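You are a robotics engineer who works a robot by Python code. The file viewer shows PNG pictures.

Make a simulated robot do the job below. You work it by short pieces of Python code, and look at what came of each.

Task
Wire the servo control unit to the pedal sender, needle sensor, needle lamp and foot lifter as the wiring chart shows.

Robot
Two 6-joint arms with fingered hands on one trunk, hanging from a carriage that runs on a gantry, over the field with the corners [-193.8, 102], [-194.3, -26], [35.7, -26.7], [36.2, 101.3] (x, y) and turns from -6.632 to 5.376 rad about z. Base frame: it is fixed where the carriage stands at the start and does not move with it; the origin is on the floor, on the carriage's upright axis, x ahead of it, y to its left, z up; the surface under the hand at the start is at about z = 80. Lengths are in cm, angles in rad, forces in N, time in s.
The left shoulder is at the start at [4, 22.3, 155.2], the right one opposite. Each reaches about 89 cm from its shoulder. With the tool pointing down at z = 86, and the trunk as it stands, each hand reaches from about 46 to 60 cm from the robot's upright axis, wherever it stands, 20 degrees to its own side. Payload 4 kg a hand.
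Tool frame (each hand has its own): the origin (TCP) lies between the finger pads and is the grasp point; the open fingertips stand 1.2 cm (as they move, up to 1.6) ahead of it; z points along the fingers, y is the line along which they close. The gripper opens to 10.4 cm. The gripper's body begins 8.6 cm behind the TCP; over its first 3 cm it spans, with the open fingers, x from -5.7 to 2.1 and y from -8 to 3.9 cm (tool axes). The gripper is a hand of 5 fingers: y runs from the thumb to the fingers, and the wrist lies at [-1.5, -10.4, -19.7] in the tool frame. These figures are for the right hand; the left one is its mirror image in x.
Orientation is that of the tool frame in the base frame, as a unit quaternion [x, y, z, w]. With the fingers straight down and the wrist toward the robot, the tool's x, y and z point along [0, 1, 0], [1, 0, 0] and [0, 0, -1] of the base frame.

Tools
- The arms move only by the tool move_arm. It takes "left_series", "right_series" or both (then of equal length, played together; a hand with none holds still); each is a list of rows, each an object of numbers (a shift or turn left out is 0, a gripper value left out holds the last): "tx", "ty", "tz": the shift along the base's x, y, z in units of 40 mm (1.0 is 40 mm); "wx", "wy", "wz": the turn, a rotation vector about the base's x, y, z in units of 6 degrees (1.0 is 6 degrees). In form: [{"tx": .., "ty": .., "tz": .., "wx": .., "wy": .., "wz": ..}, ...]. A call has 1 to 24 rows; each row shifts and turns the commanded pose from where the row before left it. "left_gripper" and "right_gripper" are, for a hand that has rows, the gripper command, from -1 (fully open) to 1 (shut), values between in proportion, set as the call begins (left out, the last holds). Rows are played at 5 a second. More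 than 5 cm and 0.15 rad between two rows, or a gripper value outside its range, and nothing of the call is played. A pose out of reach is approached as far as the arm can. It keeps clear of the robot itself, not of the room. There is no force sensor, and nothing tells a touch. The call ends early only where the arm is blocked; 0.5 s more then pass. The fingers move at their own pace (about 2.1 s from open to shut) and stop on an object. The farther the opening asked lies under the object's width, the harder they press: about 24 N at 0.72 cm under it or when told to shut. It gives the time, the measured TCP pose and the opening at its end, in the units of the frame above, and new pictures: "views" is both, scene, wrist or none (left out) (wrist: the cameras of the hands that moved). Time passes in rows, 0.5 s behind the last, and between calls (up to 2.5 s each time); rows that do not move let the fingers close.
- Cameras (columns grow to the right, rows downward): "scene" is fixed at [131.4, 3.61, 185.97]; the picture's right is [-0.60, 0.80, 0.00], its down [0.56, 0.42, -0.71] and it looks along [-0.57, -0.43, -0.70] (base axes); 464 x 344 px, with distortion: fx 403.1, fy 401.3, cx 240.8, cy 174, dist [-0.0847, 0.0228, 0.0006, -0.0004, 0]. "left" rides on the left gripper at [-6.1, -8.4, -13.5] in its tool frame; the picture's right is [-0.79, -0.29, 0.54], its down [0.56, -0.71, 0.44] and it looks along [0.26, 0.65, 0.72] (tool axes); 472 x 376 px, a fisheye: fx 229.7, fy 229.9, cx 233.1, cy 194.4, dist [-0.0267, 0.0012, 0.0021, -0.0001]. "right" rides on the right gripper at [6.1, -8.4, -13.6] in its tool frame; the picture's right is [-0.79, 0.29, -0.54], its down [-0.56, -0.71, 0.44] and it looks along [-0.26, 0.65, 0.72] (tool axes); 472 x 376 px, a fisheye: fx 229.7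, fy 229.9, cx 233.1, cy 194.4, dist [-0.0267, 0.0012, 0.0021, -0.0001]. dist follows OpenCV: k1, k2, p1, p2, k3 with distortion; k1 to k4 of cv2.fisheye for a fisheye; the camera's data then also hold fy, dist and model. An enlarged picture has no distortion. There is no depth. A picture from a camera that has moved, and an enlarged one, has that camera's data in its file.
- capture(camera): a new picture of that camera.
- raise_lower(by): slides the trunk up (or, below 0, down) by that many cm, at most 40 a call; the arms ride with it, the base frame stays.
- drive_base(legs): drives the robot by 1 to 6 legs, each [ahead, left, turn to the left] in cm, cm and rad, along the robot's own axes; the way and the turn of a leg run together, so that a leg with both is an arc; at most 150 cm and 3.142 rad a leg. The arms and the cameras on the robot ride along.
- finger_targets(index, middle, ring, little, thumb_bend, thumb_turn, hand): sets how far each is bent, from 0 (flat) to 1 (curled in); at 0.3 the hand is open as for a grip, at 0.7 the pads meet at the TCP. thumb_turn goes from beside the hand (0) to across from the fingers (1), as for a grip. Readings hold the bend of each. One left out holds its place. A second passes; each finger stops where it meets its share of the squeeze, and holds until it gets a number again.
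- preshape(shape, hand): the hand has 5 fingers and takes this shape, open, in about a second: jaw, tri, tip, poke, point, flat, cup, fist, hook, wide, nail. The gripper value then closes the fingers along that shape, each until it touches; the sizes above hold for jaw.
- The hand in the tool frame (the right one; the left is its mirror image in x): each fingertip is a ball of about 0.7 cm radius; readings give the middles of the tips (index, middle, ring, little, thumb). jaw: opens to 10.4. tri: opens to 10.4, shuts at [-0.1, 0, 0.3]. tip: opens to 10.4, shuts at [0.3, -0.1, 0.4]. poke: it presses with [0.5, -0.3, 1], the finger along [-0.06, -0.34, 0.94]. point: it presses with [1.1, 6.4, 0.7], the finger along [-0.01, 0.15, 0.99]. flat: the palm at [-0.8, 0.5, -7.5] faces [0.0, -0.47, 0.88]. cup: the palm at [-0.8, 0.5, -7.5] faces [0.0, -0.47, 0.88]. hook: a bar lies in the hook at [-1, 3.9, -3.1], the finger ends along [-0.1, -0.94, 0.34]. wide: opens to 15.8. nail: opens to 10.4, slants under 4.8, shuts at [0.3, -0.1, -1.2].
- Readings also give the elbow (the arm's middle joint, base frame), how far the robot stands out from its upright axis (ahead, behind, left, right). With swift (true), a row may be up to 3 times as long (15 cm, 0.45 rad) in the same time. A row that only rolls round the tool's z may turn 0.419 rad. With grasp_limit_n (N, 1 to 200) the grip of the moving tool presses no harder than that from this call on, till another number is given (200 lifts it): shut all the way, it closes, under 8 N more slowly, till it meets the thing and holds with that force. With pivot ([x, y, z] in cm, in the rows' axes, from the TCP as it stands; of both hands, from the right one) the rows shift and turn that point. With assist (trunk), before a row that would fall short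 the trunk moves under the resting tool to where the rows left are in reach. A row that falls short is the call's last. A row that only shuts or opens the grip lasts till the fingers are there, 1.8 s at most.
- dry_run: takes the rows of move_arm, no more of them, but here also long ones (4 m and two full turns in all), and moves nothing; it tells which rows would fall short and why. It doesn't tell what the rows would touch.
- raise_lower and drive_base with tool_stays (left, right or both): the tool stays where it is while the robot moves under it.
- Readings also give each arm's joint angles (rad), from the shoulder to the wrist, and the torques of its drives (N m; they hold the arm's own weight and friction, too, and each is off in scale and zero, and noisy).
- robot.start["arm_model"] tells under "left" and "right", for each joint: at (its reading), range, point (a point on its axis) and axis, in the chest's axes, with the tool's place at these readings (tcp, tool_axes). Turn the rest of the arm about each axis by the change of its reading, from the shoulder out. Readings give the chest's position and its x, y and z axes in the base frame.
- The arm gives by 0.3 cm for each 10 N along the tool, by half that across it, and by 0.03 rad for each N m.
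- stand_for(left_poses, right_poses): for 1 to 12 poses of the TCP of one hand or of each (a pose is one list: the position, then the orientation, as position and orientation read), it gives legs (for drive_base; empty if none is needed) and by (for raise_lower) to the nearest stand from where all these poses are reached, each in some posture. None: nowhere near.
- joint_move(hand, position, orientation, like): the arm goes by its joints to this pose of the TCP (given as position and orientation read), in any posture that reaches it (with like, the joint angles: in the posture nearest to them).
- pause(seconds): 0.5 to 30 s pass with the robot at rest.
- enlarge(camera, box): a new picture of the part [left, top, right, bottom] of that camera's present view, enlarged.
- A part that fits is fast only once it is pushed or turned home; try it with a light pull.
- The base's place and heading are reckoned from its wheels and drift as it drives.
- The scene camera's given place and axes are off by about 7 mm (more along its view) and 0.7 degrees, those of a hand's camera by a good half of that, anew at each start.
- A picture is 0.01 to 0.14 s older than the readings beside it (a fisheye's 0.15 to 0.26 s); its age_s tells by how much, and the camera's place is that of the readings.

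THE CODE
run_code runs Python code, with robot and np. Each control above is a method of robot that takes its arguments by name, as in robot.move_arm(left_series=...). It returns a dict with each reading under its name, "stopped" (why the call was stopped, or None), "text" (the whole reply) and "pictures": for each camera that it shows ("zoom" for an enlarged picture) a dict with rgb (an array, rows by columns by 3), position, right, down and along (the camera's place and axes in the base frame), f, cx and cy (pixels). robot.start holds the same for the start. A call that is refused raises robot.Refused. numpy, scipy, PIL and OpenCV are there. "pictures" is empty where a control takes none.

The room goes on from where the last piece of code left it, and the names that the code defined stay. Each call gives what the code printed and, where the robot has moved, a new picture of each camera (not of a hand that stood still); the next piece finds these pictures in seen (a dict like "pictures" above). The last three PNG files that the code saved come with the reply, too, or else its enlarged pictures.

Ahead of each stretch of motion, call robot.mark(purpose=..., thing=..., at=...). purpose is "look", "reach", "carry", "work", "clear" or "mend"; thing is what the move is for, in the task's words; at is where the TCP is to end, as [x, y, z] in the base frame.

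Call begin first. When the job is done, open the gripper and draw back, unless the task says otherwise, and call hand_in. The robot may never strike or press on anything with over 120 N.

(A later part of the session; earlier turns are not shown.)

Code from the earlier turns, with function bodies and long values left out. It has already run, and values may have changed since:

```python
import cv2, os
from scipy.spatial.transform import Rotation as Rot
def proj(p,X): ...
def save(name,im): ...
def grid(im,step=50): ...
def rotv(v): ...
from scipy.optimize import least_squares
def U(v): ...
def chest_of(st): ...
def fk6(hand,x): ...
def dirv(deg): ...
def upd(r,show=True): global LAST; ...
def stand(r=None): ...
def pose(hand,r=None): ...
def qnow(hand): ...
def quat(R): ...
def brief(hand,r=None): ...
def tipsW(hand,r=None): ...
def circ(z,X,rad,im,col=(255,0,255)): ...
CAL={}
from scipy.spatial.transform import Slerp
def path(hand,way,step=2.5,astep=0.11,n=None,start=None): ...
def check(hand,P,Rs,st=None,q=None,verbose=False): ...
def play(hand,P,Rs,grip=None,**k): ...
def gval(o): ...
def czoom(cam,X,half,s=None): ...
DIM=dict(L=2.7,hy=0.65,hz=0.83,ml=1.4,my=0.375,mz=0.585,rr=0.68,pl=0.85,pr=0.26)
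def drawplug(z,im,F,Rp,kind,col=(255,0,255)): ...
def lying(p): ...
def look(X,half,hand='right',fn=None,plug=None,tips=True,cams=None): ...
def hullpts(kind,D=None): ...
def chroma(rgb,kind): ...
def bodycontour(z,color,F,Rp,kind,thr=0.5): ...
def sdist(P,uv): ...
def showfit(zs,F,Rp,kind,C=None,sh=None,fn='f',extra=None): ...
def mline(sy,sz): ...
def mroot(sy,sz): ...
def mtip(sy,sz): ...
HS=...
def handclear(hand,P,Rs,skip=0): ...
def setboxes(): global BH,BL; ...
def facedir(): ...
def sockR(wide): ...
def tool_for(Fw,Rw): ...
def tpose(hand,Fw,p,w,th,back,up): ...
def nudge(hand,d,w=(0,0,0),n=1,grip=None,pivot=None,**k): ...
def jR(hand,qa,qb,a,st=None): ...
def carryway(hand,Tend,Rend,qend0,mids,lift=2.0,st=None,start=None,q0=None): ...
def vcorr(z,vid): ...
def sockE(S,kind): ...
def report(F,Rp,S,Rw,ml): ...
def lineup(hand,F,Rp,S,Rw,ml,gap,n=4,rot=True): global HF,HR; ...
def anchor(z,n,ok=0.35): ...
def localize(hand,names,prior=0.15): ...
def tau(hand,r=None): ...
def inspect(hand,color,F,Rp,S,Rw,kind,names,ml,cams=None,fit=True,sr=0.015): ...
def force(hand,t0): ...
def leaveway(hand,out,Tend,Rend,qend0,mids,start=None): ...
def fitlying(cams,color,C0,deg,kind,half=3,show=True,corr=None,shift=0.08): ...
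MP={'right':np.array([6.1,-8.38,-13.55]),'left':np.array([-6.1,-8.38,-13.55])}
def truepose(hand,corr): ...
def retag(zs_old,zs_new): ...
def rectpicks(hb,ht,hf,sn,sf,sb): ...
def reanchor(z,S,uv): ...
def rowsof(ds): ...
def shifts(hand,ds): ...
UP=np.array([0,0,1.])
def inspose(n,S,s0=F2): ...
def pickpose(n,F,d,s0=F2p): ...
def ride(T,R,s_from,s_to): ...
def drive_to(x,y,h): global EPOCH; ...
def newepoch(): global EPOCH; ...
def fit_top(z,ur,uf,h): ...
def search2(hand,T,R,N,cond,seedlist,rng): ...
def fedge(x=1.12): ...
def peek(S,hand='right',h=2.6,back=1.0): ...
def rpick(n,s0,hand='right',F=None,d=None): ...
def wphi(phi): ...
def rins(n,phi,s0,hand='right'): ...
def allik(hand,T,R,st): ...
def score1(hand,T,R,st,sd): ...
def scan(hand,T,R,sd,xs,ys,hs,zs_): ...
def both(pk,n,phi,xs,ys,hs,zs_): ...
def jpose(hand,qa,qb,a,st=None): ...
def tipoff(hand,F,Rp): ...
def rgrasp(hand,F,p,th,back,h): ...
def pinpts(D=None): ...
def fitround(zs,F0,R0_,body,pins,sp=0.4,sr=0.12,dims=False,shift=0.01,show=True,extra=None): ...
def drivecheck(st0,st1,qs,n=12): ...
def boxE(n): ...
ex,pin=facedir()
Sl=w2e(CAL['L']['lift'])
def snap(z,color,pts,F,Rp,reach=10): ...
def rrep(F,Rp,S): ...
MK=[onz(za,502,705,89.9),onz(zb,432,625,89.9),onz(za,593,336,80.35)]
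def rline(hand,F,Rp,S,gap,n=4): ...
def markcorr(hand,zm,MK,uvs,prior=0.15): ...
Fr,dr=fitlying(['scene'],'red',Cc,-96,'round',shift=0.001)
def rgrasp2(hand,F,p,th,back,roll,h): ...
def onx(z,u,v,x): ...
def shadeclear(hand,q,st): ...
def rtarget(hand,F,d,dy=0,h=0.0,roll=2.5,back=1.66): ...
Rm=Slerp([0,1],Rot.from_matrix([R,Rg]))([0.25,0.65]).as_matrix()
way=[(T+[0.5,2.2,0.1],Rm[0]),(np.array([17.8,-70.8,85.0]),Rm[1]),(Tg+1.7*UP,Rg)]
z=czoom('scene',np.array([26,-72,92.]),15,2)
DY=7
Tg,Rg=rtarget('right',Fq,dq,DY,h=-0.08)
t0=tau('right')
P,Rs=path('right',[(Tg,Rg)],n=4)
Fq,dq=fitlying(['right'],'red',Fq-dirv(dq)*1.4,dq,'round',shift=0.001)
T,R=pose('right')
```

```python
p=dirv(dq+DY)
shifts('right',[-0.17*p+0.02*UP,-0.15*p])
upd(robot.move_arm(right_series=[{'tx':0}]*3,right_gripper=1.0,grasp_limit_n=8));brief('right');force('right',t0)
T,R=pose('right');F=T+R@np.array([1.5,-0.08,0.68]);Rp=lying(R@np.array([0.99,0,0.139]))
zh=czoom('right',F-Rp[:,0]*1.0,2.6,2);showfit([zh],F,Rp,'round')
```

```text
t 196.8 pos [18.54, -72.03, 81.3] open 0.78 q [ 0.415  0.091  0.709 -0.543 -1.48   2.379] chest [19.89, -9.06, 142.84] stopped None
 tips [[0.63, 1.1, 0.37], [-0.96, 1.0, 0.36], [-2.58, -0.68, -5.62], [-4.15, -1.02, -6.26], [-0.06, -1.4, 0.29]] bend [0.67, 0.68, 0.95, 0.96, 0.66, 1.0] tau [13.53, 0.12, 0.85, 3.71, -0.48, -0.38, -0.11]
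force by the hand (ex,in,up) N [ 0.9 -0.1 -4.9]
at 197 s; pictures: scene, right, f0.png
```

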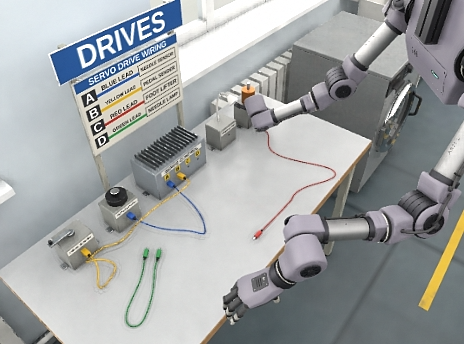

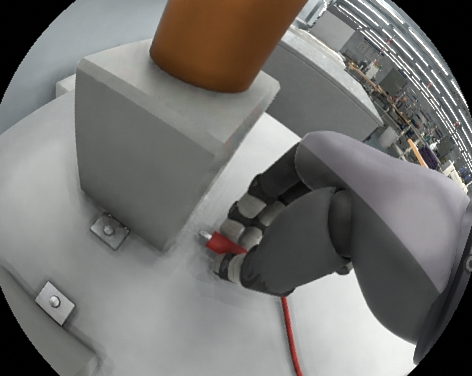

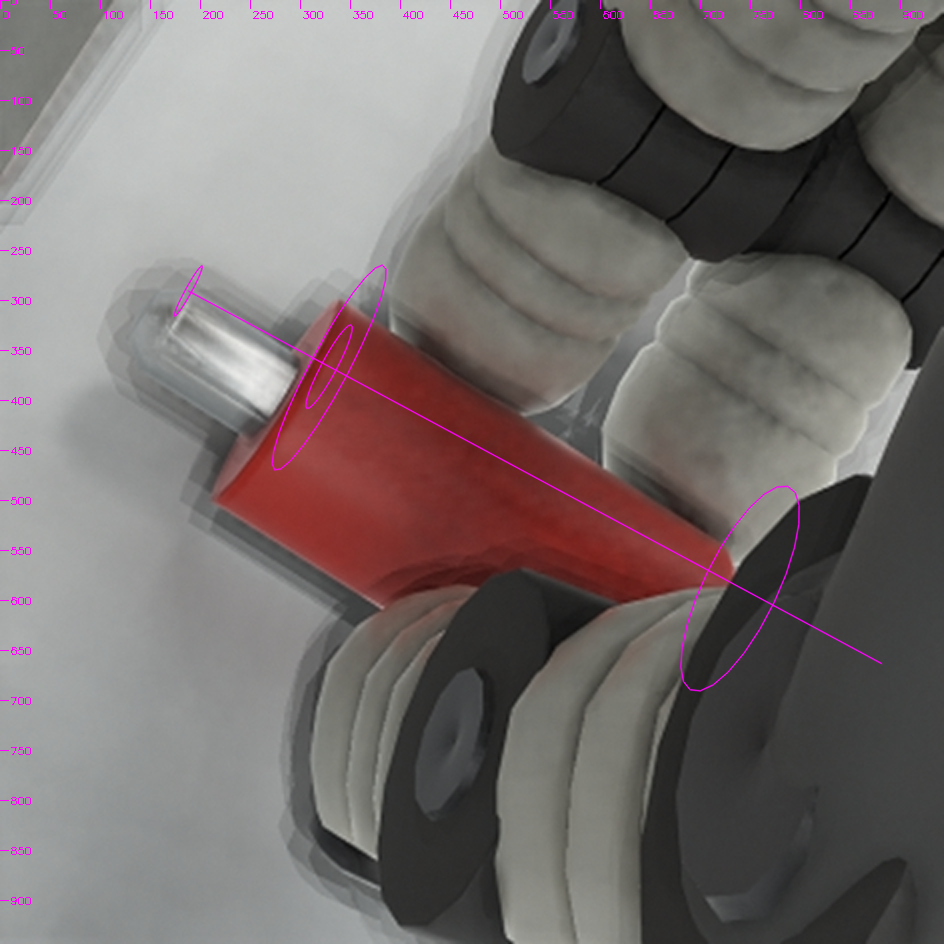

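```python
upd(robot.pause(seconds=0.5));brief('right');force('right',t0)
T,R=pose('right');F=T+R@np.array([1.55,-0.2,0.68]);Rp=lying(R@np.array([0.99,0,0.139]))
zh=czoom('right',F-Rp[:,0]*1.0,2.6,2);showfit([zh],F,Rp,'round')
```

```text
t 197.3 pos [18.54, -72.02, 81.28] open 0.76 q [ 0.417  0.091  0.707 -0.543 -1.48   2.381] chest [19.88, -9.05, 142.84] stopped None
 tips [[0.66, 1.09, 0.51], [-1.06, 0.99, 0.35], [-2.61, -0.71, -6.1], [-4.16, -1.01, -6.58], [0.0, -1.2, 0.26]] bend [0.67, 0.68, 0.99, 0.99, 0.66, 1.0] tau [13.38, 0.26, 1.02, 3.89, -0.55, -0.56, -0.15]
force by the hand (ex,in,up) N [ 0.5 -0.7 -3.9]
at 197 s; pictures: scene, f0.png
```

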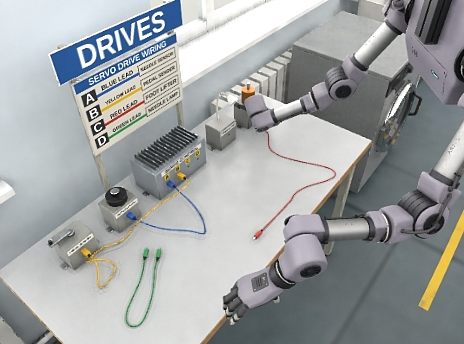

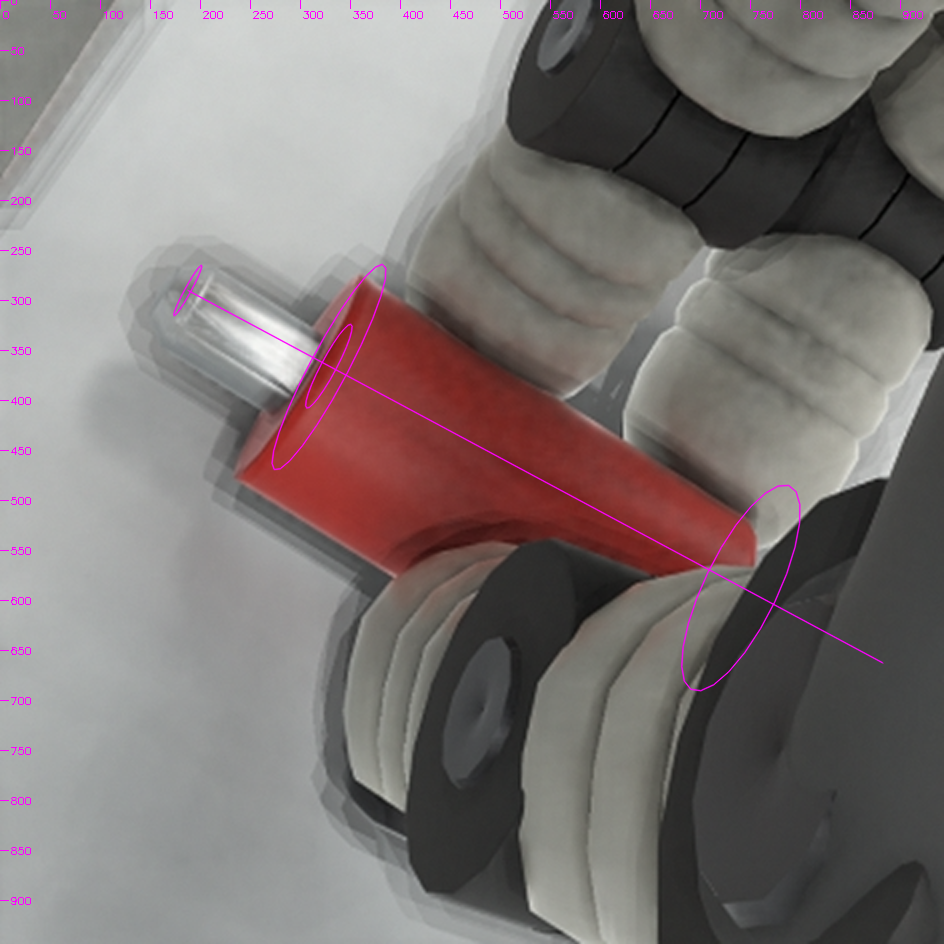

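```python
F0=F.copy();F0[2]=CAL['tz']+0.65;R0_=lying([Rp[0,0],Rp[1,0],0])
b=snap(zh,'red',[(385,290),(480,352),(600,420),(700,488),(740,514),(260,490),(300,515),(380,567)],F,Rp)+[(361,275),(236,474),(325,315),(250,430)]
def fitround1(z,F0,R0_,body,pins):
    """one view, plug lying on the table"""
    H=hullpts('round');ppc=z['f']/((F0-z['position'])@z['along'])
    def un(x):return F0+[x[0],x[1],0],rotv([0,0,x[2]])@R0_
    def res(x):
        F,Rp=un(x);o=[(sdist(np.array(body,float),proj(z,H@Rp.T+F))-0.5)/ppc/0.015]
        if len(pins):o.append((sdist(np.array(pins,float),proj(z,pinpts()@Rp.T+F))-0.5)/ppc/0.03)
        return np.concatenate(o)
    r=least_squares(res,np.zeros(3),diff_step=None,x_scale=[0.1,0.1,0.03],loss='soft_l1',jac='3-point');print('res',r.fun.round(0));return un(r.x)
F,Rp=fitround1(zh,F0,R0_,b,[]);showfit([zh],F,Rp,'round')
HF=R.T@(F-T);HR=R.T@Rp;print('in hand',HF,HR[:,0]);print(((tipsW('right')[[0,1,4]]-F)@Rp).round(2))
PHI=46;Rw=sockR(-wphi(PHI));Tp,Rq=tool_for(Sl-(DIM['pl']+0.65)*pin,Rw)
Rm=Slerp([0,1],Rot.from_matrix([R,Rq]))([0.35,0.85]).as_matrix()
way=[(T+0.9*UP+[-0.1,0.1,0],R),(np.array([17.6,-70.8,84.6]),Rm[0]),(np.array([Tp[0]+0.2,-70.8,Tp[2]]),Rm[1]),(Tp,Rq)]
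P,Rs=path('right',way,step=1.9,astep=0.115);check('right',P,Rs);print(handclear('right',P,Rs));print(Tp,Tp+Rq@MP['right'])
for d in(0,-0.4):
    T_,R_=tool_for(Sl-d*pin,Rw);print(T_+R_@MP['right'],((T_+HS[:,:3]@R_.T-Sl)@pin+HS[:,3]).round(1))
```

```text
res [ 0. -1.  0.  0.  0. -0. -0.  0.  1.  1. -2. -0.]
in hand [ 1.702 -0.338  0.721] [0.987 0.073 0.143]
[[-0.95 -1.5   0.13]
 [-2.68 -1.53  0.04]
 [-1.81  0.74  0.18]]
rows 10 margin 0.43 sv 6.1 clear -0.5 shade max dq 0.17 end q [-0.065  0.497  1.513  0.475 -1.26   2.355]
[(1.9, 'lift', 7), (2.0, 'lift', 7), (2.3, 'lift', 7), (2.8, 'lift', 7), (2.7, 'coil', 11), (2.0, 'coil', 11), (2.2, 'coil', 11), (2.4, 'coil', 11), (2.4, 'coil', 11), (2.0, 'coil', 11), (1.7, 'lift', 7)]
[ 15.878 -72.276  85.448] [ 12.321 -75.709 101.775]
[ 12.308 -77.279 101.775] [-0.1 -2.4 -4.4 -6.5 -1.9 -4.  -6.1 -0.1 -2.1 -1.  -1.2  3. ]
[ 12.305 -77.679 101.775] [ 0.3 -2.  -4.  -6.1 -1.5 -3.6 -5.7  0.3 -1.7 -0.6 -0.8  3.4]
at 197 s; pictures: f0.png
```

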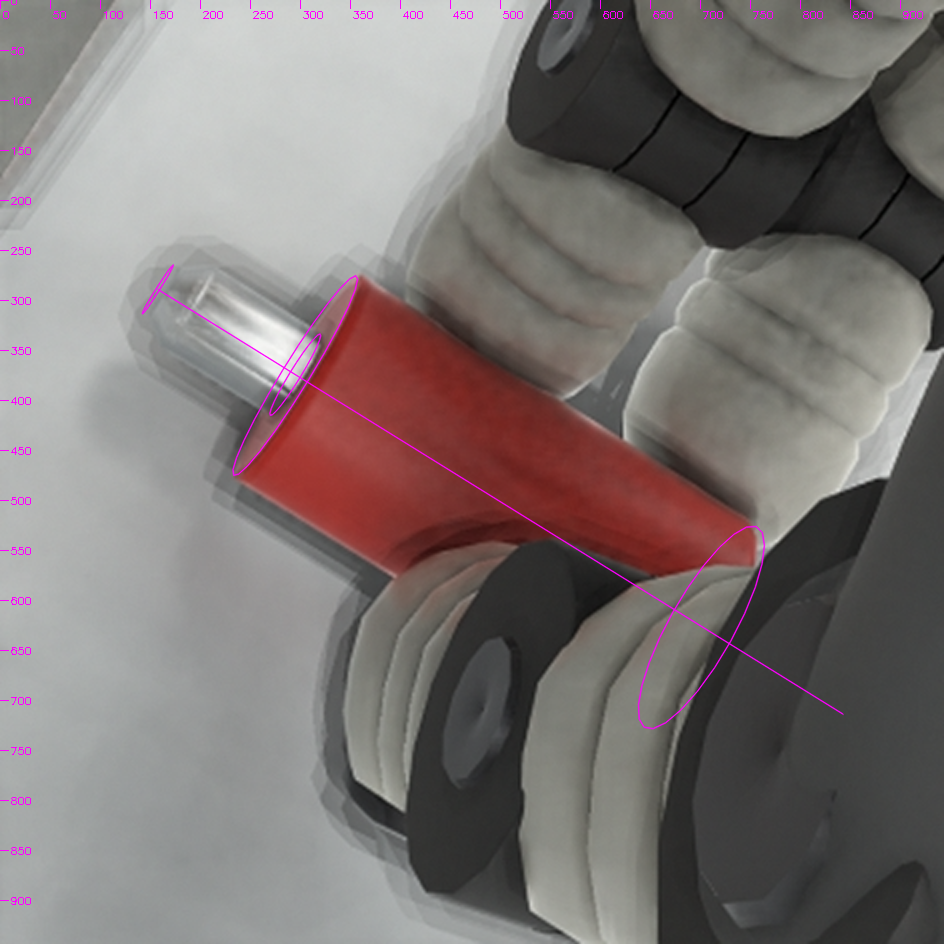

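```python
im=zh['rgb'].copy()
for i in(0,1,4):circ(zh,tipsW('right')[i],0.7,im,(0,200,200))
drawplug(zh,im,F,Rp,'round');save('a.png',grid(im));print(robot.capture(camera='right')['pictures']['right'].get('age_s'))
```

```text
0.24
at 197 s; pictures: a.png
```

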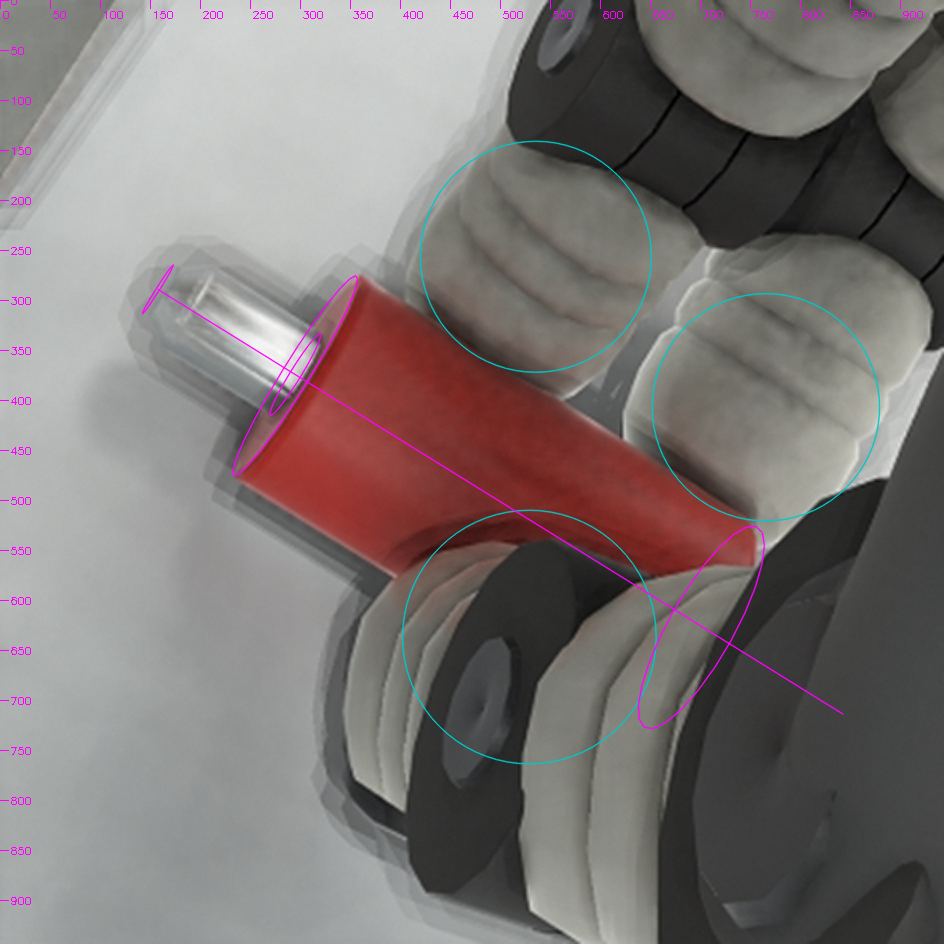

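```python
cur=robot.capture(camera='right')['pictures']['right'];print(R.T@(cur['position']-T),MP['right'])
HF=np.array([1.66,-0.2,0.72]);ax=U([0.988,0.05,0.143]);zz=U(R.T@UP-ax*(ax@(R.T@UP)));HR=np.c_[ax,np.cross(zz,ax),zz]
Tp,Rq=tool_for(Sl-(DIM['pl']+0.65)*pin,Rw)
Rm=Slerp([0,1],Rot.from_matrix([R,Rq]))([0.35,0.85]).as_matrix()
way=[(T+0.9*UP+[-0.1,0.1,0],R),(np.array([17.6,-70.9,84.4]),Rm[0]),(np.array([Tp[0]+0.2,-71.0,Tp[2]]),Rm[1]),(Tp,Rq)]
P,Rs=path('right',way,step=1.9,astep=0.11)
robot.mark(purpose='carry',thing='red plug to the foot lifter',at=[float(v) for v in Tp])
r=play('right',np.vstack([P,P[-1:],P[-1:]]),np.concatenate([Rs,Rs[-1:],Rs[-1:]]));brief('right')
T,R=pose('right');F=T+R@HF;Rp=R@HR;rrep(F,Rp,Sl)
zs=[czoom('scene',F+0.3*pin,2.6,2),czoom('right',F+0.0*pin,2.4,2)]
save('a.png',grid(zs[0]['rgb']));save('b.png',grid(zs[1]['rgb']))
def showmarks(hand,MK,fn='c.png'):
    zm=[czoom(hand,m,0.8) for m in MK];ims=[]
    for z,m in zip(zm,MK):
        im=z['rgb'].copy();u=proj(z,m)[0];print(u);cv2.drawMarker(im,(int(u[0]),int(u[1])),(255,0,0),0,10,1);ims.append(grid(im))
    save(fn,np.hstack(ims));return zm
zm=showmarks('right',MK)
```

```text
[  6.225  -8.648 -13.432] [  6.1   -8.38 -13.55]
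t 199.9 pos [15.92, -72.07, 85.2] open 0.7 q [-0.054  0.494  1.504  0.483 -1.283  2.365] chest [19.94, -9.05, 142.8] stopped None
 tips [[0.56, 0.9, 0.38], [-1.07, 0.97, 0.43], [-2.71, -0.46, -6.52], [-4.36, -0.69, -7.06], [0.0, -1.2, 0.26]] bend [0.67, 0.68, 1.0, 1.0, 0.66, 1.0] tau [9.28, 5.57, 0.89, 5.37, -1.14, 0.11, -0.08]
tip-socket (ex,in,up) [-0.09 -0.88 -0.39] axis deg (ex,up) [ 0.  -0.3]
[234.72  235.948]
[252.381 222.274]
[234.367 237.605]
at 200 s; pictures: scene, right, a.png, b.png, c.png
```

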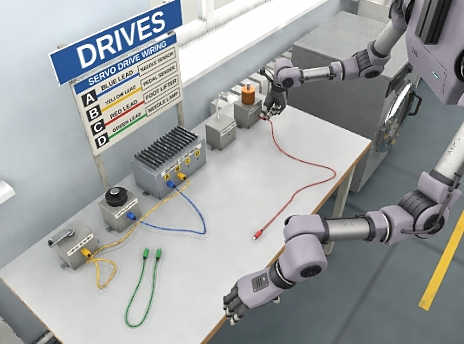

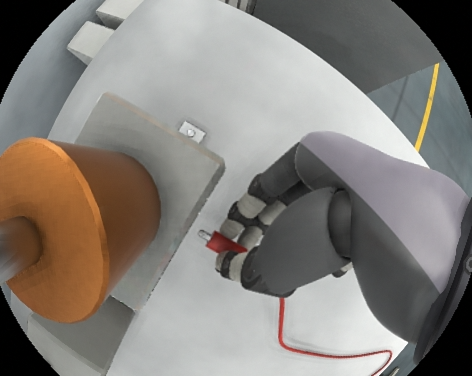

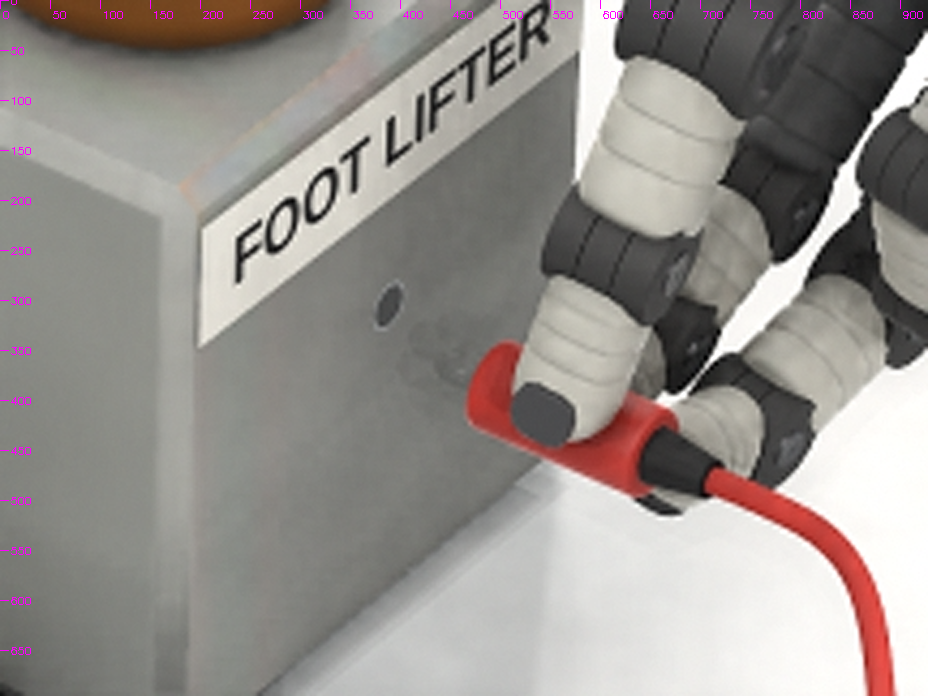

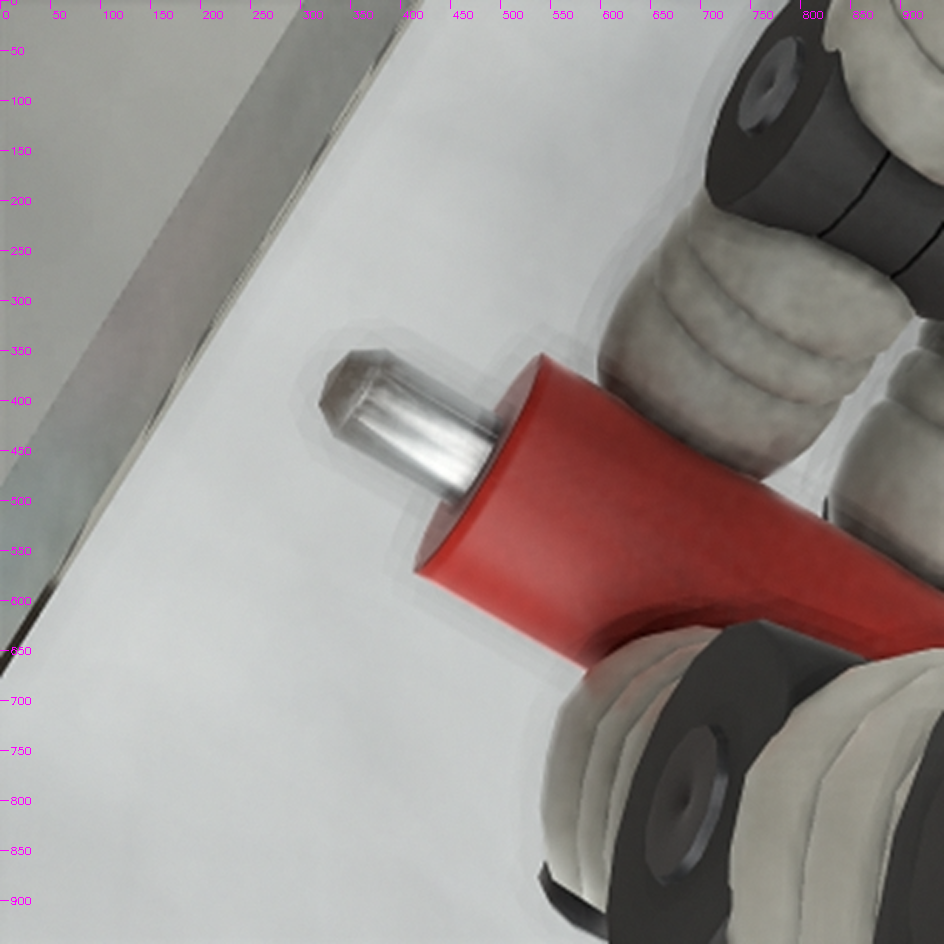

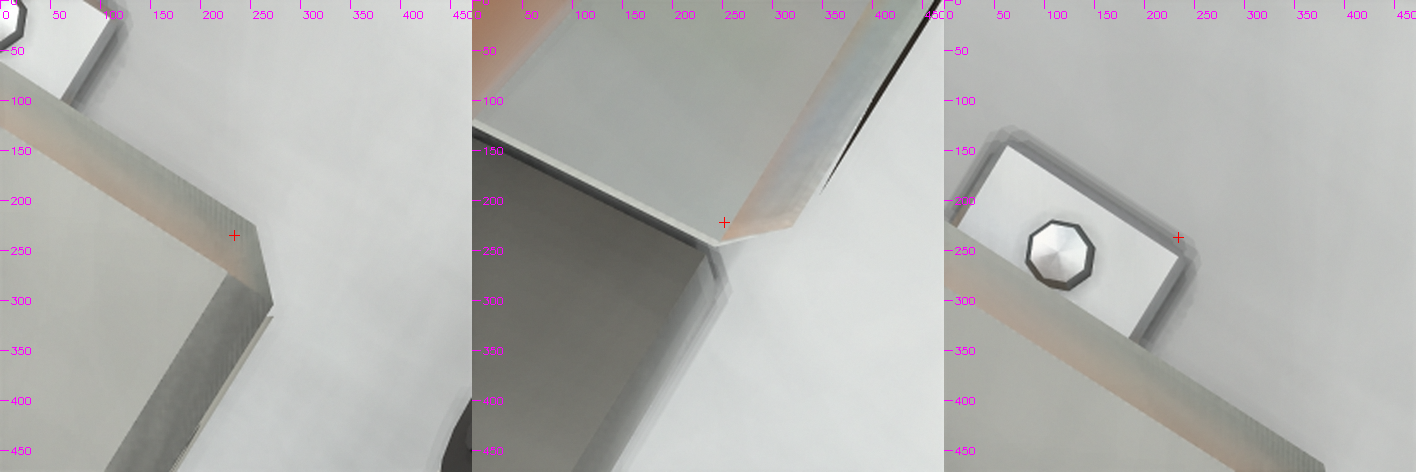

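```python
corr=markcorr('right',zm,MK,[(228,271),(246,241),(235,257)])
zz_=[reanchor(zs[0],Sl,(389,306.5)),corr(zs[1])]
b0=[(467,395),(468,417),(473,374),(488,352),(503,342),(517,343),(490,433),(530,452),(570,470),(610,488),(630,496),(640,395),(662,405),(676,420)]
b1=[(560,364),(595,384),(700,450),(780,490),(850,535),(900,565),(935,588),(435,582),(490,613),(540,642),(575,662)]
F,Rp=fitround(zz_,F,Rp,[snap(zs[0],'red',b0,F,Rp),snap(zs[1],'red',b1,F,Rp)+[(542,353),(414,570),(510,387),(426,528)]],[[],[(386,350),(440,382),(495,414),(336,434),(390,467),(440,498),(319,404),(349,351)]],shift=0.01,sr=0.08,extra=sockE(Sl,'round'))
rrep(F,Rp,Sl)
Tt,Rt=truepose('right',corr);print('in hand',Rt.T@(F-Tt),Rt.T@Rp[:,0])
```

```text
marks [-0.19 -0.07  0.06] [-0.12 -0.05  0.18] [0.008 0.013 0.01 ]
F [ 16.441 -73.851  84.822] axis [ 0.004 -1.    -0.014] sd [0.01 0.01 0.02] [0.5 0.4] res [ 0  0  0  0  0  0  0  0  0  0  0  1 -1  0  1  1 -1  1  1  1  0  1  1  1  1  2  2 -2 -1  0  0  0 -1  0  0  0  1] 
tip-socket (ex,in,up) [-0.08 -0.84 -0.62] axis deg (ex,up) [ 0.7 -0.8]
true-read [-0.01 -0.15  0.12] [0.05 0.04 0.12]
in hand [1.507 0.017 0.95 ] [0.987 0.048 0.155]
at 200 s; pictures: f0.png, f1.png
```

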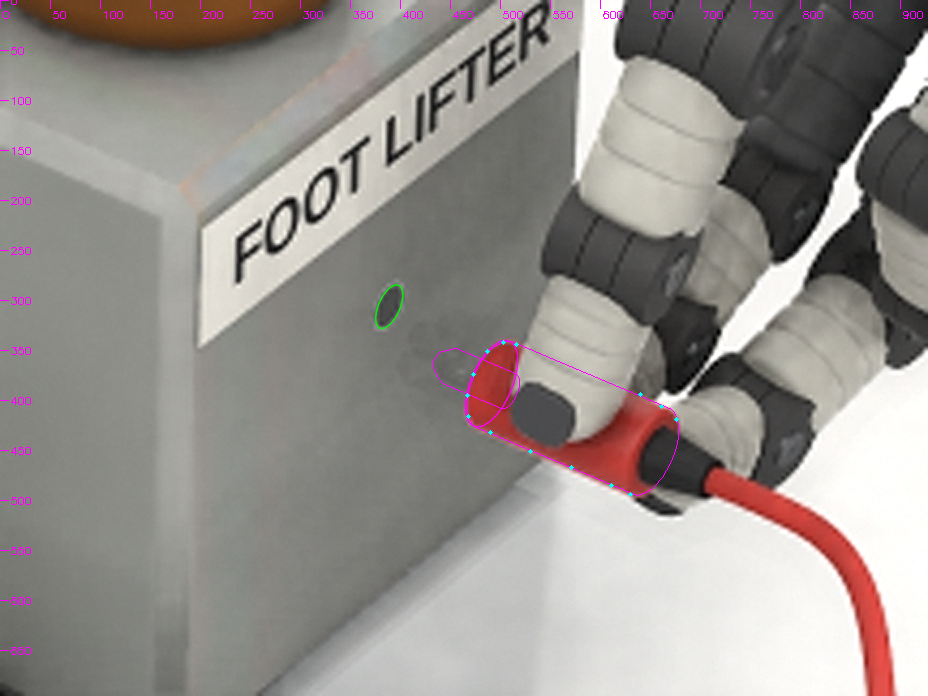

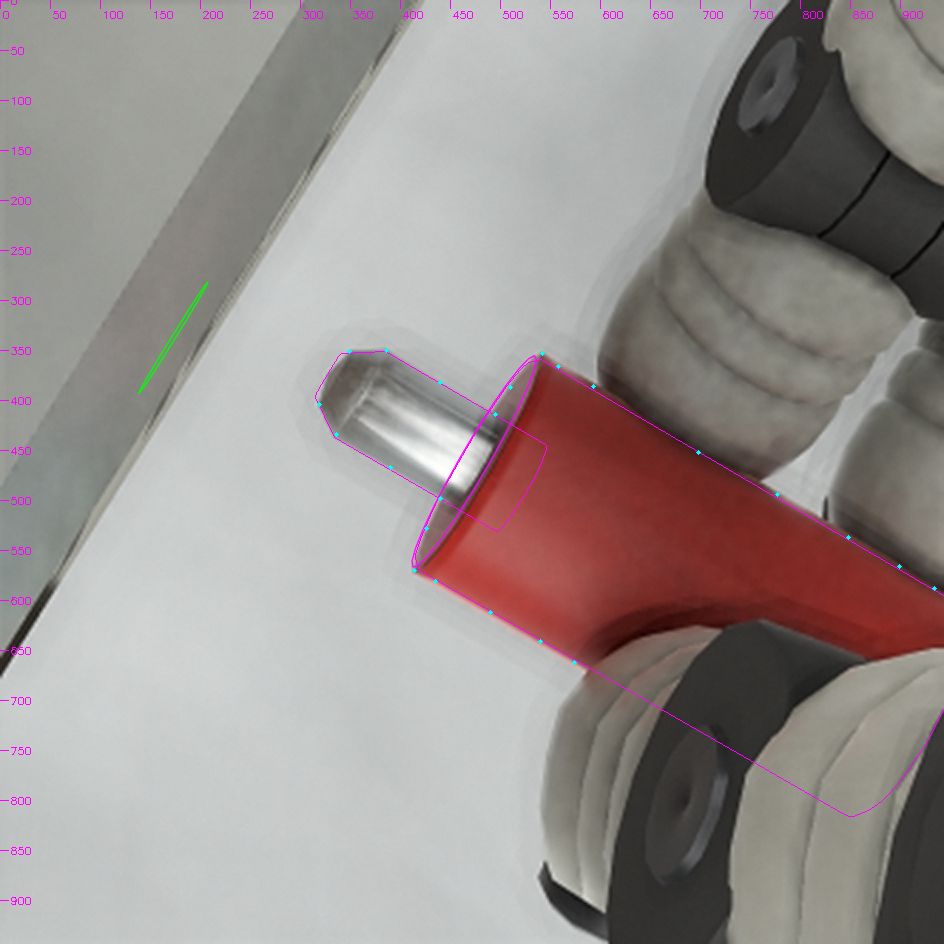

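```python
d=0.08*ex+0.62*UP+0.57*pin
shifts('right',[d*0.5,d*0.5,0*d,0*d]);brief('right');F=F+d
zs=[czoom('scene',F+0.3*pin,2.6,2),czoom('right',F+0.0*pin,2.4,2)]
save('a.png',grid(zs[0]['rgb']));save('b.png',grid(zs[1]['rgb']));zm=showmarks('right',MK)
```

```text
t 200.8 pos [16.11, -72.92, 86.0] open 0.71 q [-0.04   0.504  1.503  0.492 -1.299  2.365] chest [19.93, -9.06, 142.8] stopped None
 tips [[0.56, 0.9, 0.38], [-1.0, 0.98, 0.37], [-2.71, -0.46, -6.52], [-4.36, -0.69, -7.06], [0.0, -1.2, 0.26]] bend [0.68, 0.68, 1.0, 1.0, 0.66, 1.0] tau [9.08, 5.57, 0.7, 5.58, -1.16, 0.18, -0.04]
[235.049 241.033]
[243.067 220.785]
[237.827 236.488]
at 201 s; pictures: scene, right, a.png, b.png, c.png
```

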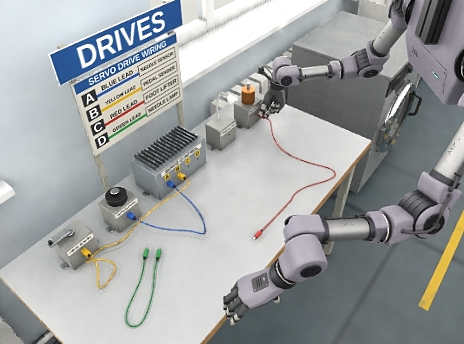

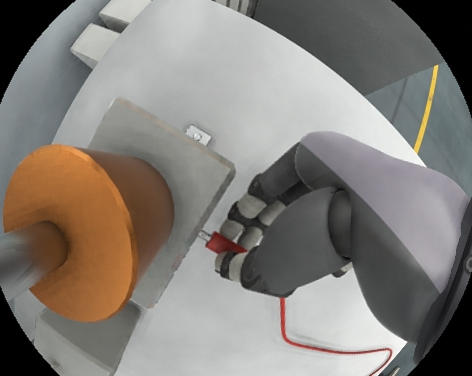

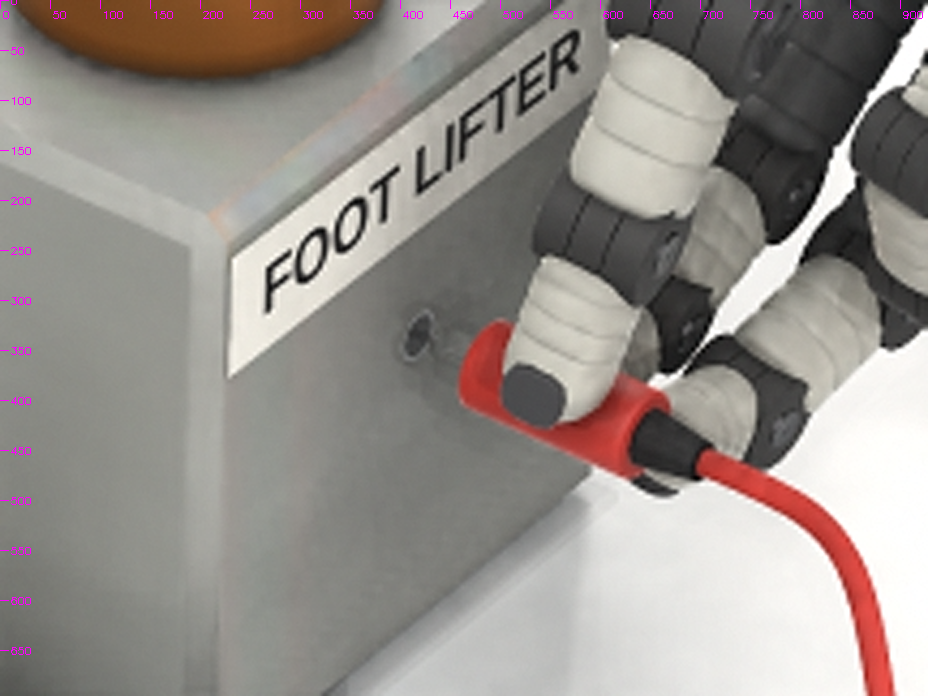

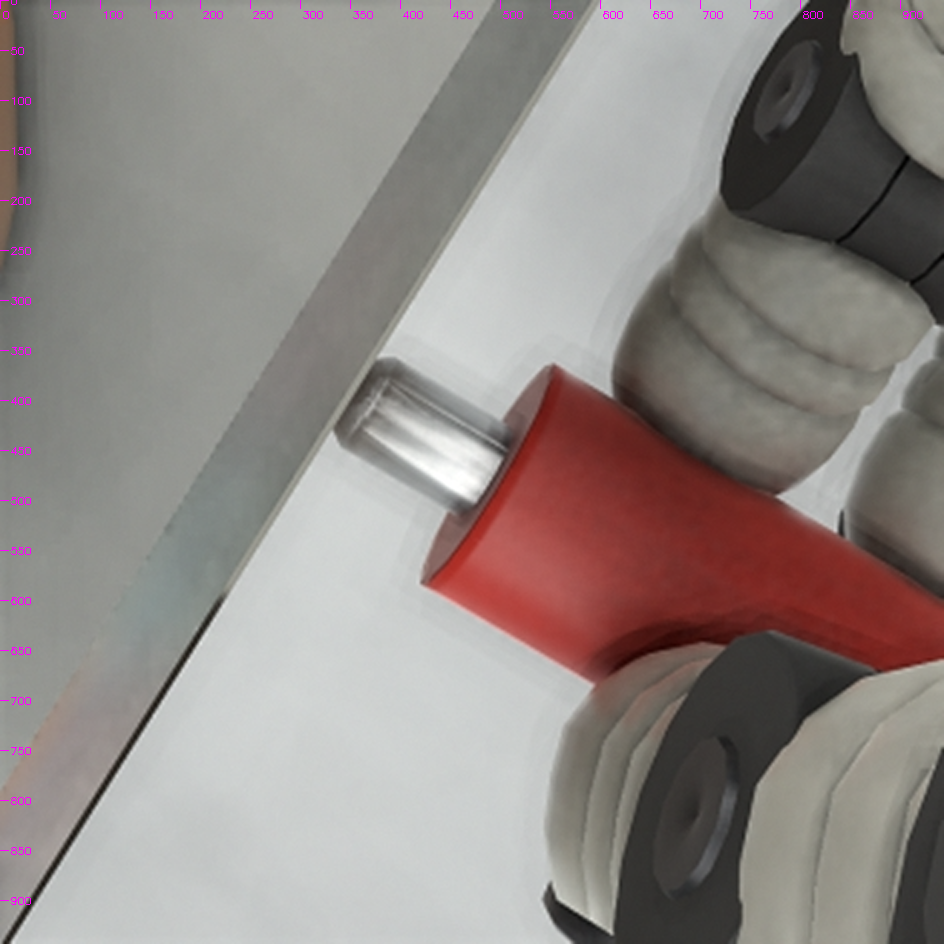

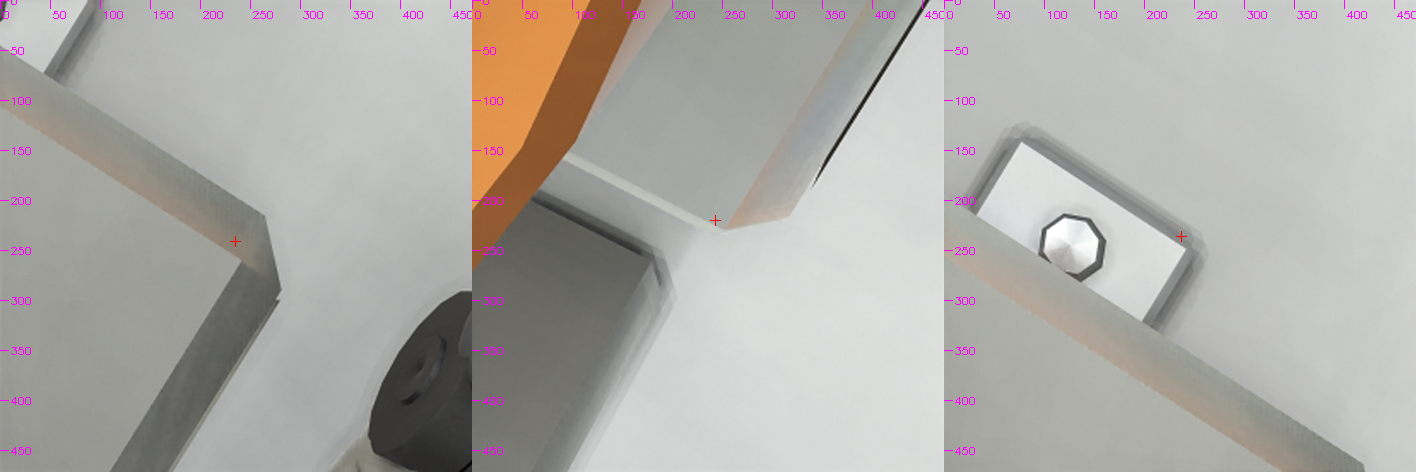

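```python
corr=markcorr('right',zm,MK,[(242,260),(252,227),(242,249)])
zz_=[reanchor(zs[0],Sl,(419,335.5)),corr(zs[1])]
b0=[(460,376),(461,398),(466,355),(481,333),(496,323),(508,324),(483,414),(510,427),(565,452),(603,470),(623,477),(633,377),(655,387),(669,402)]
b1=[(572,374),(605,394),(710,460),(795,507),(860,548),(900,572),(935,594),(445,594),(500,625),(550,654),(585,674)]
F,Rp=fitround(zz_,F,Rp,[snap(zs[0],'red',b0,F,Rp),snap(zs[1],'red',b1,F,Rp)+[(553,364),(421,582),(520,397),(434,540)]],[[],[(398,360),(450,391),(505,424),(345,445),(400,478),(448,508)]],shift=0.01,sr=0.03,extra=sockE(Sl,'round'))
rrep(F,Rp,Sl)
```

```text
marks [-0.08 -0.09  0.08] [-0.02  0.04  0.09] [0.008 0.008 0.005]
F [ 16.553 -74.446  85.473] axis [-0.008 -1.    -0.01 ] sd [0.01 0.01 0.02] [0.5 0.3] res [ 0  0  0  0  0  0  0  0  0  0  0  1 -1  0  0  1 -1  0  1  1  0  1  1  1  1  2  2 -2 -1  0  0  0 -1 -1  0] 
tip-socket (ex,in,up) [ 0.03 -0.24  0.03] axis deg (ex,up) [ 0.  -0.5]
at 201 s; pictures: f0.png, f1.png
```

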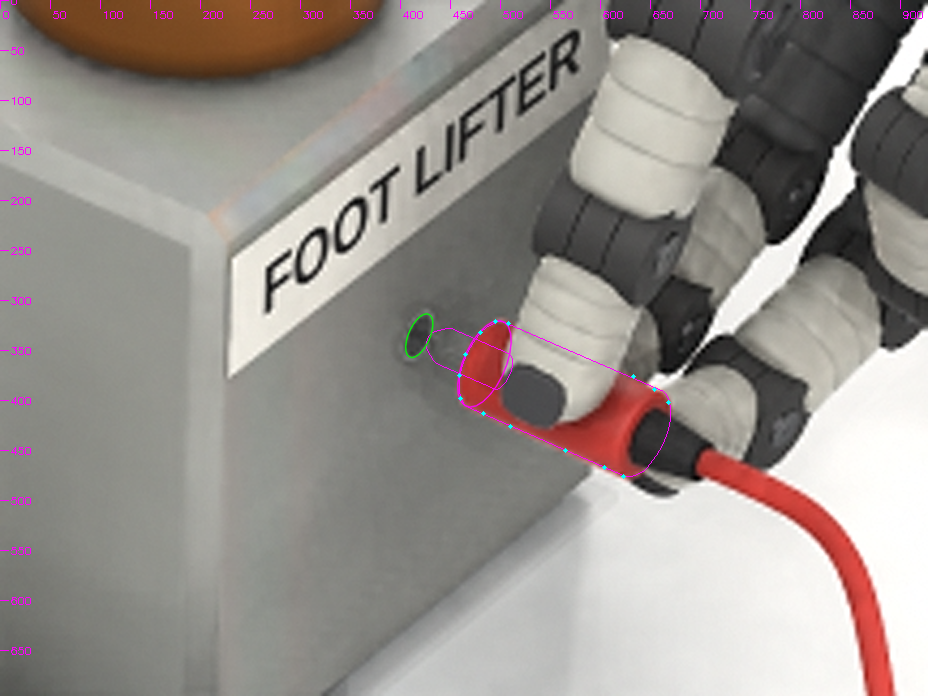

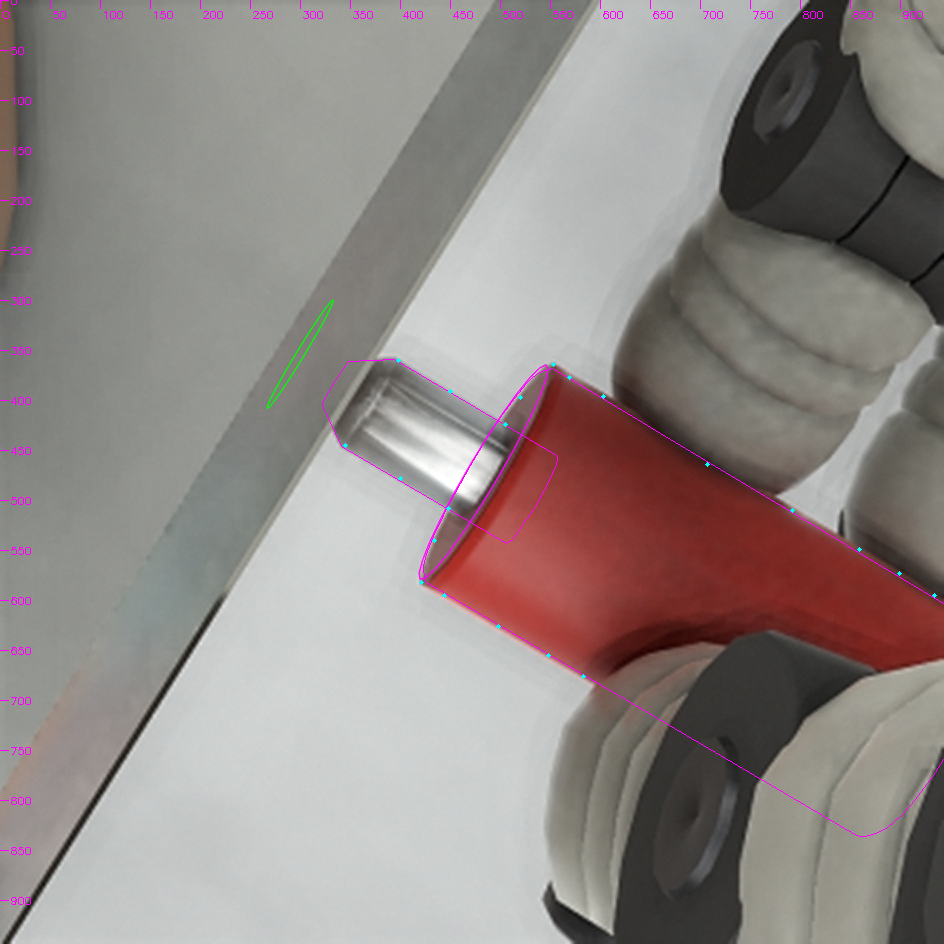

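```python
t0=tau('right');S=Sl
robot.mark(purpose='work',thing='press the red plug into the foot lifter',at=[float(v) for v in pose('right')[0]+1.16*pin])
shifts('right',[-0.03*ex-0.02*UP+0.25*pin,0.28*pin,0.27*pin,0*pin]);brief('right');force('right',t0)
zs=peek(S)
```

```text
t 201.9 pos [16.14, -73.39, 85.91] open 0.71 q [-0.017  0.506  1.473  0.497 -1.293  2.347] chest [19.92, -9.01, 142.8] stopped None
 tips [[0.55, 0.88, 0.48], [-1.0, 0.98, 0.37], [-2.71, -0.46, -6.52], [-4.36, -0.69, -7.06], [0.02, -1.32, 0.36]] bend [0.68, 0.68, 1.0, 1.0, 0.66, 1.0] tau [11.91, 6.83, 0.92, 5.31, -1.48, 1.02, 0.01]
force by the hand (ex,in,up) N [ 2.3  8.1 -4.1]
at 202 s; pictures: scene, right, a.png, b.png
```

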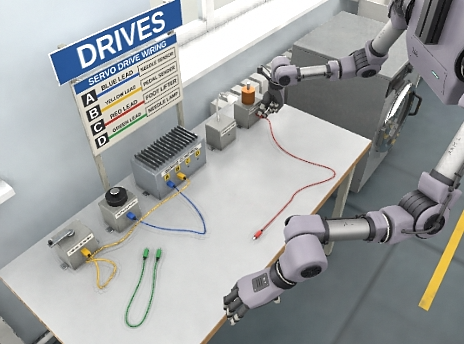

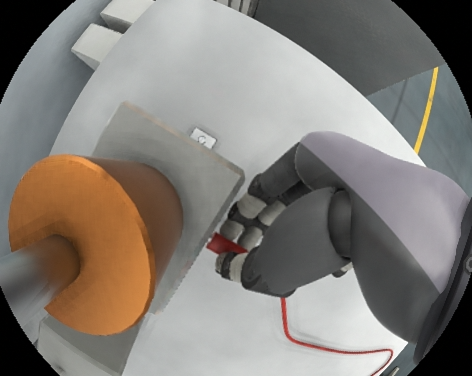

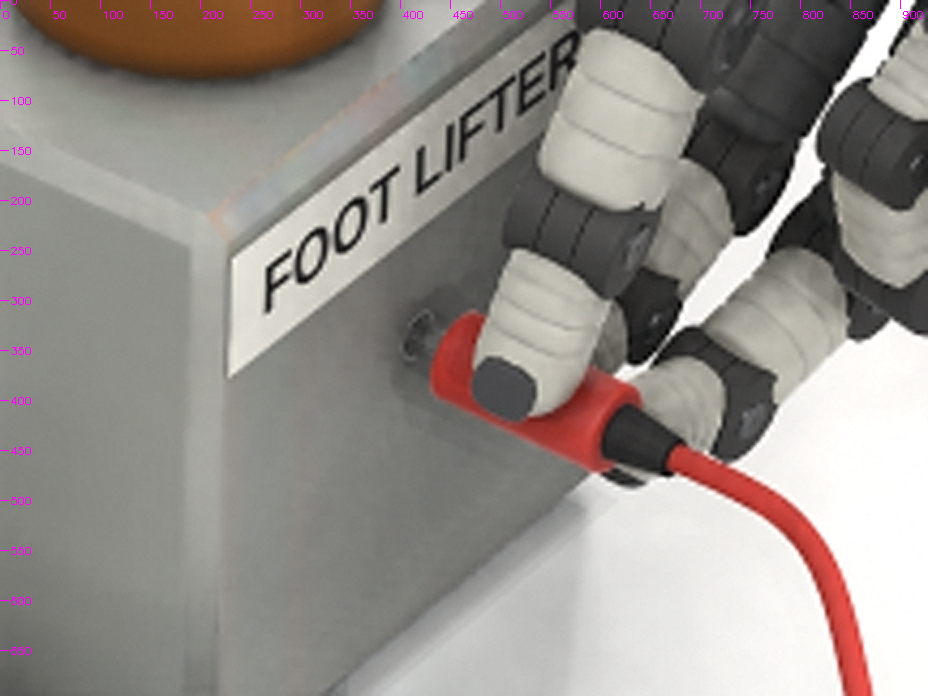

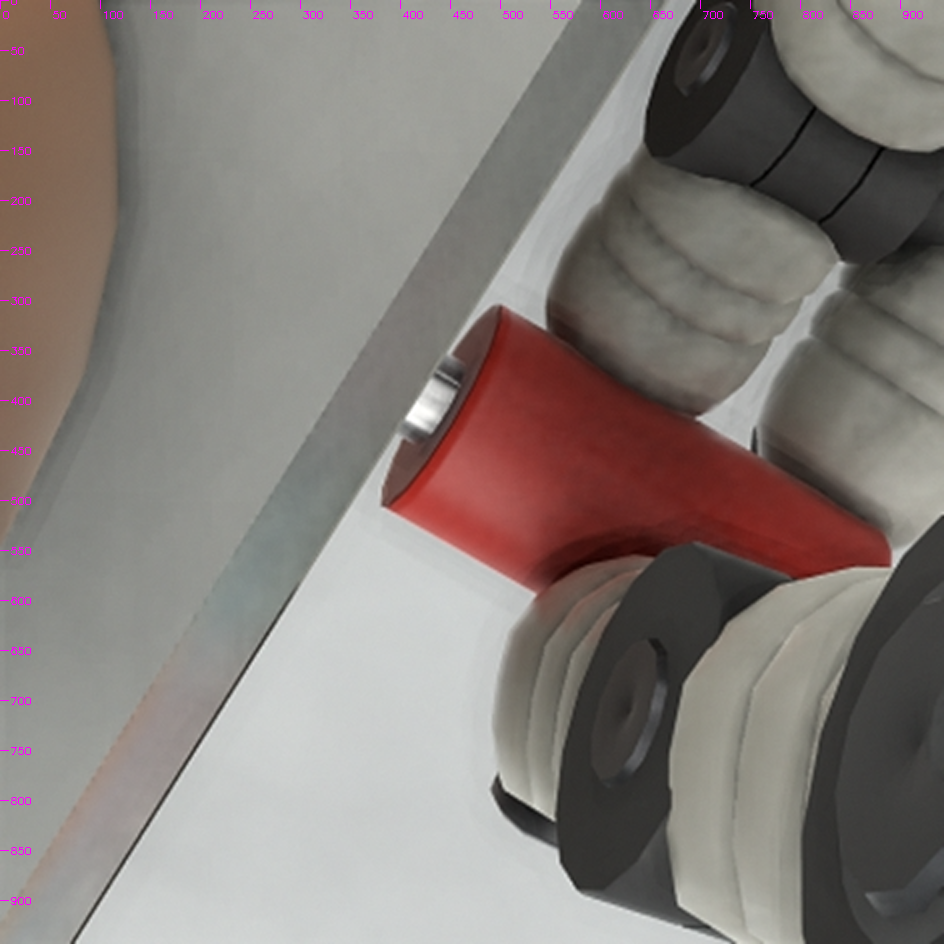

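```python
c,Rc=chest_of(stand());t,r_,P_,A_=fk6('right',qnow('right'));T,R=pose('right')
tipc=Rc.T@(Sl-c);J=(np.cross(A_,tipc-P_)/100)@Rc.T@np.c_[ex,pin,UP];dt=tau('right')-t0
print(J.round(3));print(dt);f=np.linalg.lstsq(J,dt,rcond=None)[0];print(f,(dt-J@f).round(2));print('pure axial',(dt-J[:,1]*(J[:,1]@dt)/(J[:,1]@J[:,1])).round(2),(J[:,1]@dt)/(J[:,1]@J[:,1]))
b0=[(432,366),(433,389),(438,345),(452,323),(468,313),(480,314),(455,406),(485,420),(540,445),(575,462),(594,470),(603,369),(625,380),(638,395)]
zz_=[reanchor(zs[0],Sl,(419,335.5))]
F2,Rp2=fitround(zz_,F+0.45*pin,Rp,[snap(zs[0],'red',b0,F,Rp)],[[]],shift=0.005,sr=0.05,sp=0.2,extra=sockE(Sl,'round'));rrep(F2,Rp2,Sl)
```

```text
[[ 0.399  0.412  0.419]
 [-0.404  0.397  0.261]
 [ 0.336  0.07   0.343]
 [ 0.149 -0.139 -0.06 ]
 [ 0.143  0.161  0.093]
 [-0.038  0.039  0.001]]
[ 2.83  1.26 -0.27 -0.32  0.84  0.05]
[ 2.38   8.293 -4.273] [ 0.25  0.04 -0.18  0.22 -0.43 -0.18]
pure axial [ 0.84 -0.66 -0.61  0.35  0.07 -0.14] 4.824509716235865
F [ 16.593 -74.91   85.445] axis [-0.022 -1.     0.008] sd [0.13 0.09 0.12] [0.5 2.2] res [0 0 0 0 0 0 0 1 0 0 0 1 0 0] 
tip-socket (ex,in,up) [0.06 0.22 0.02] axis deg (ex,up) [-0.8  0.5]
at 202 s; pictures: f0.png
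```

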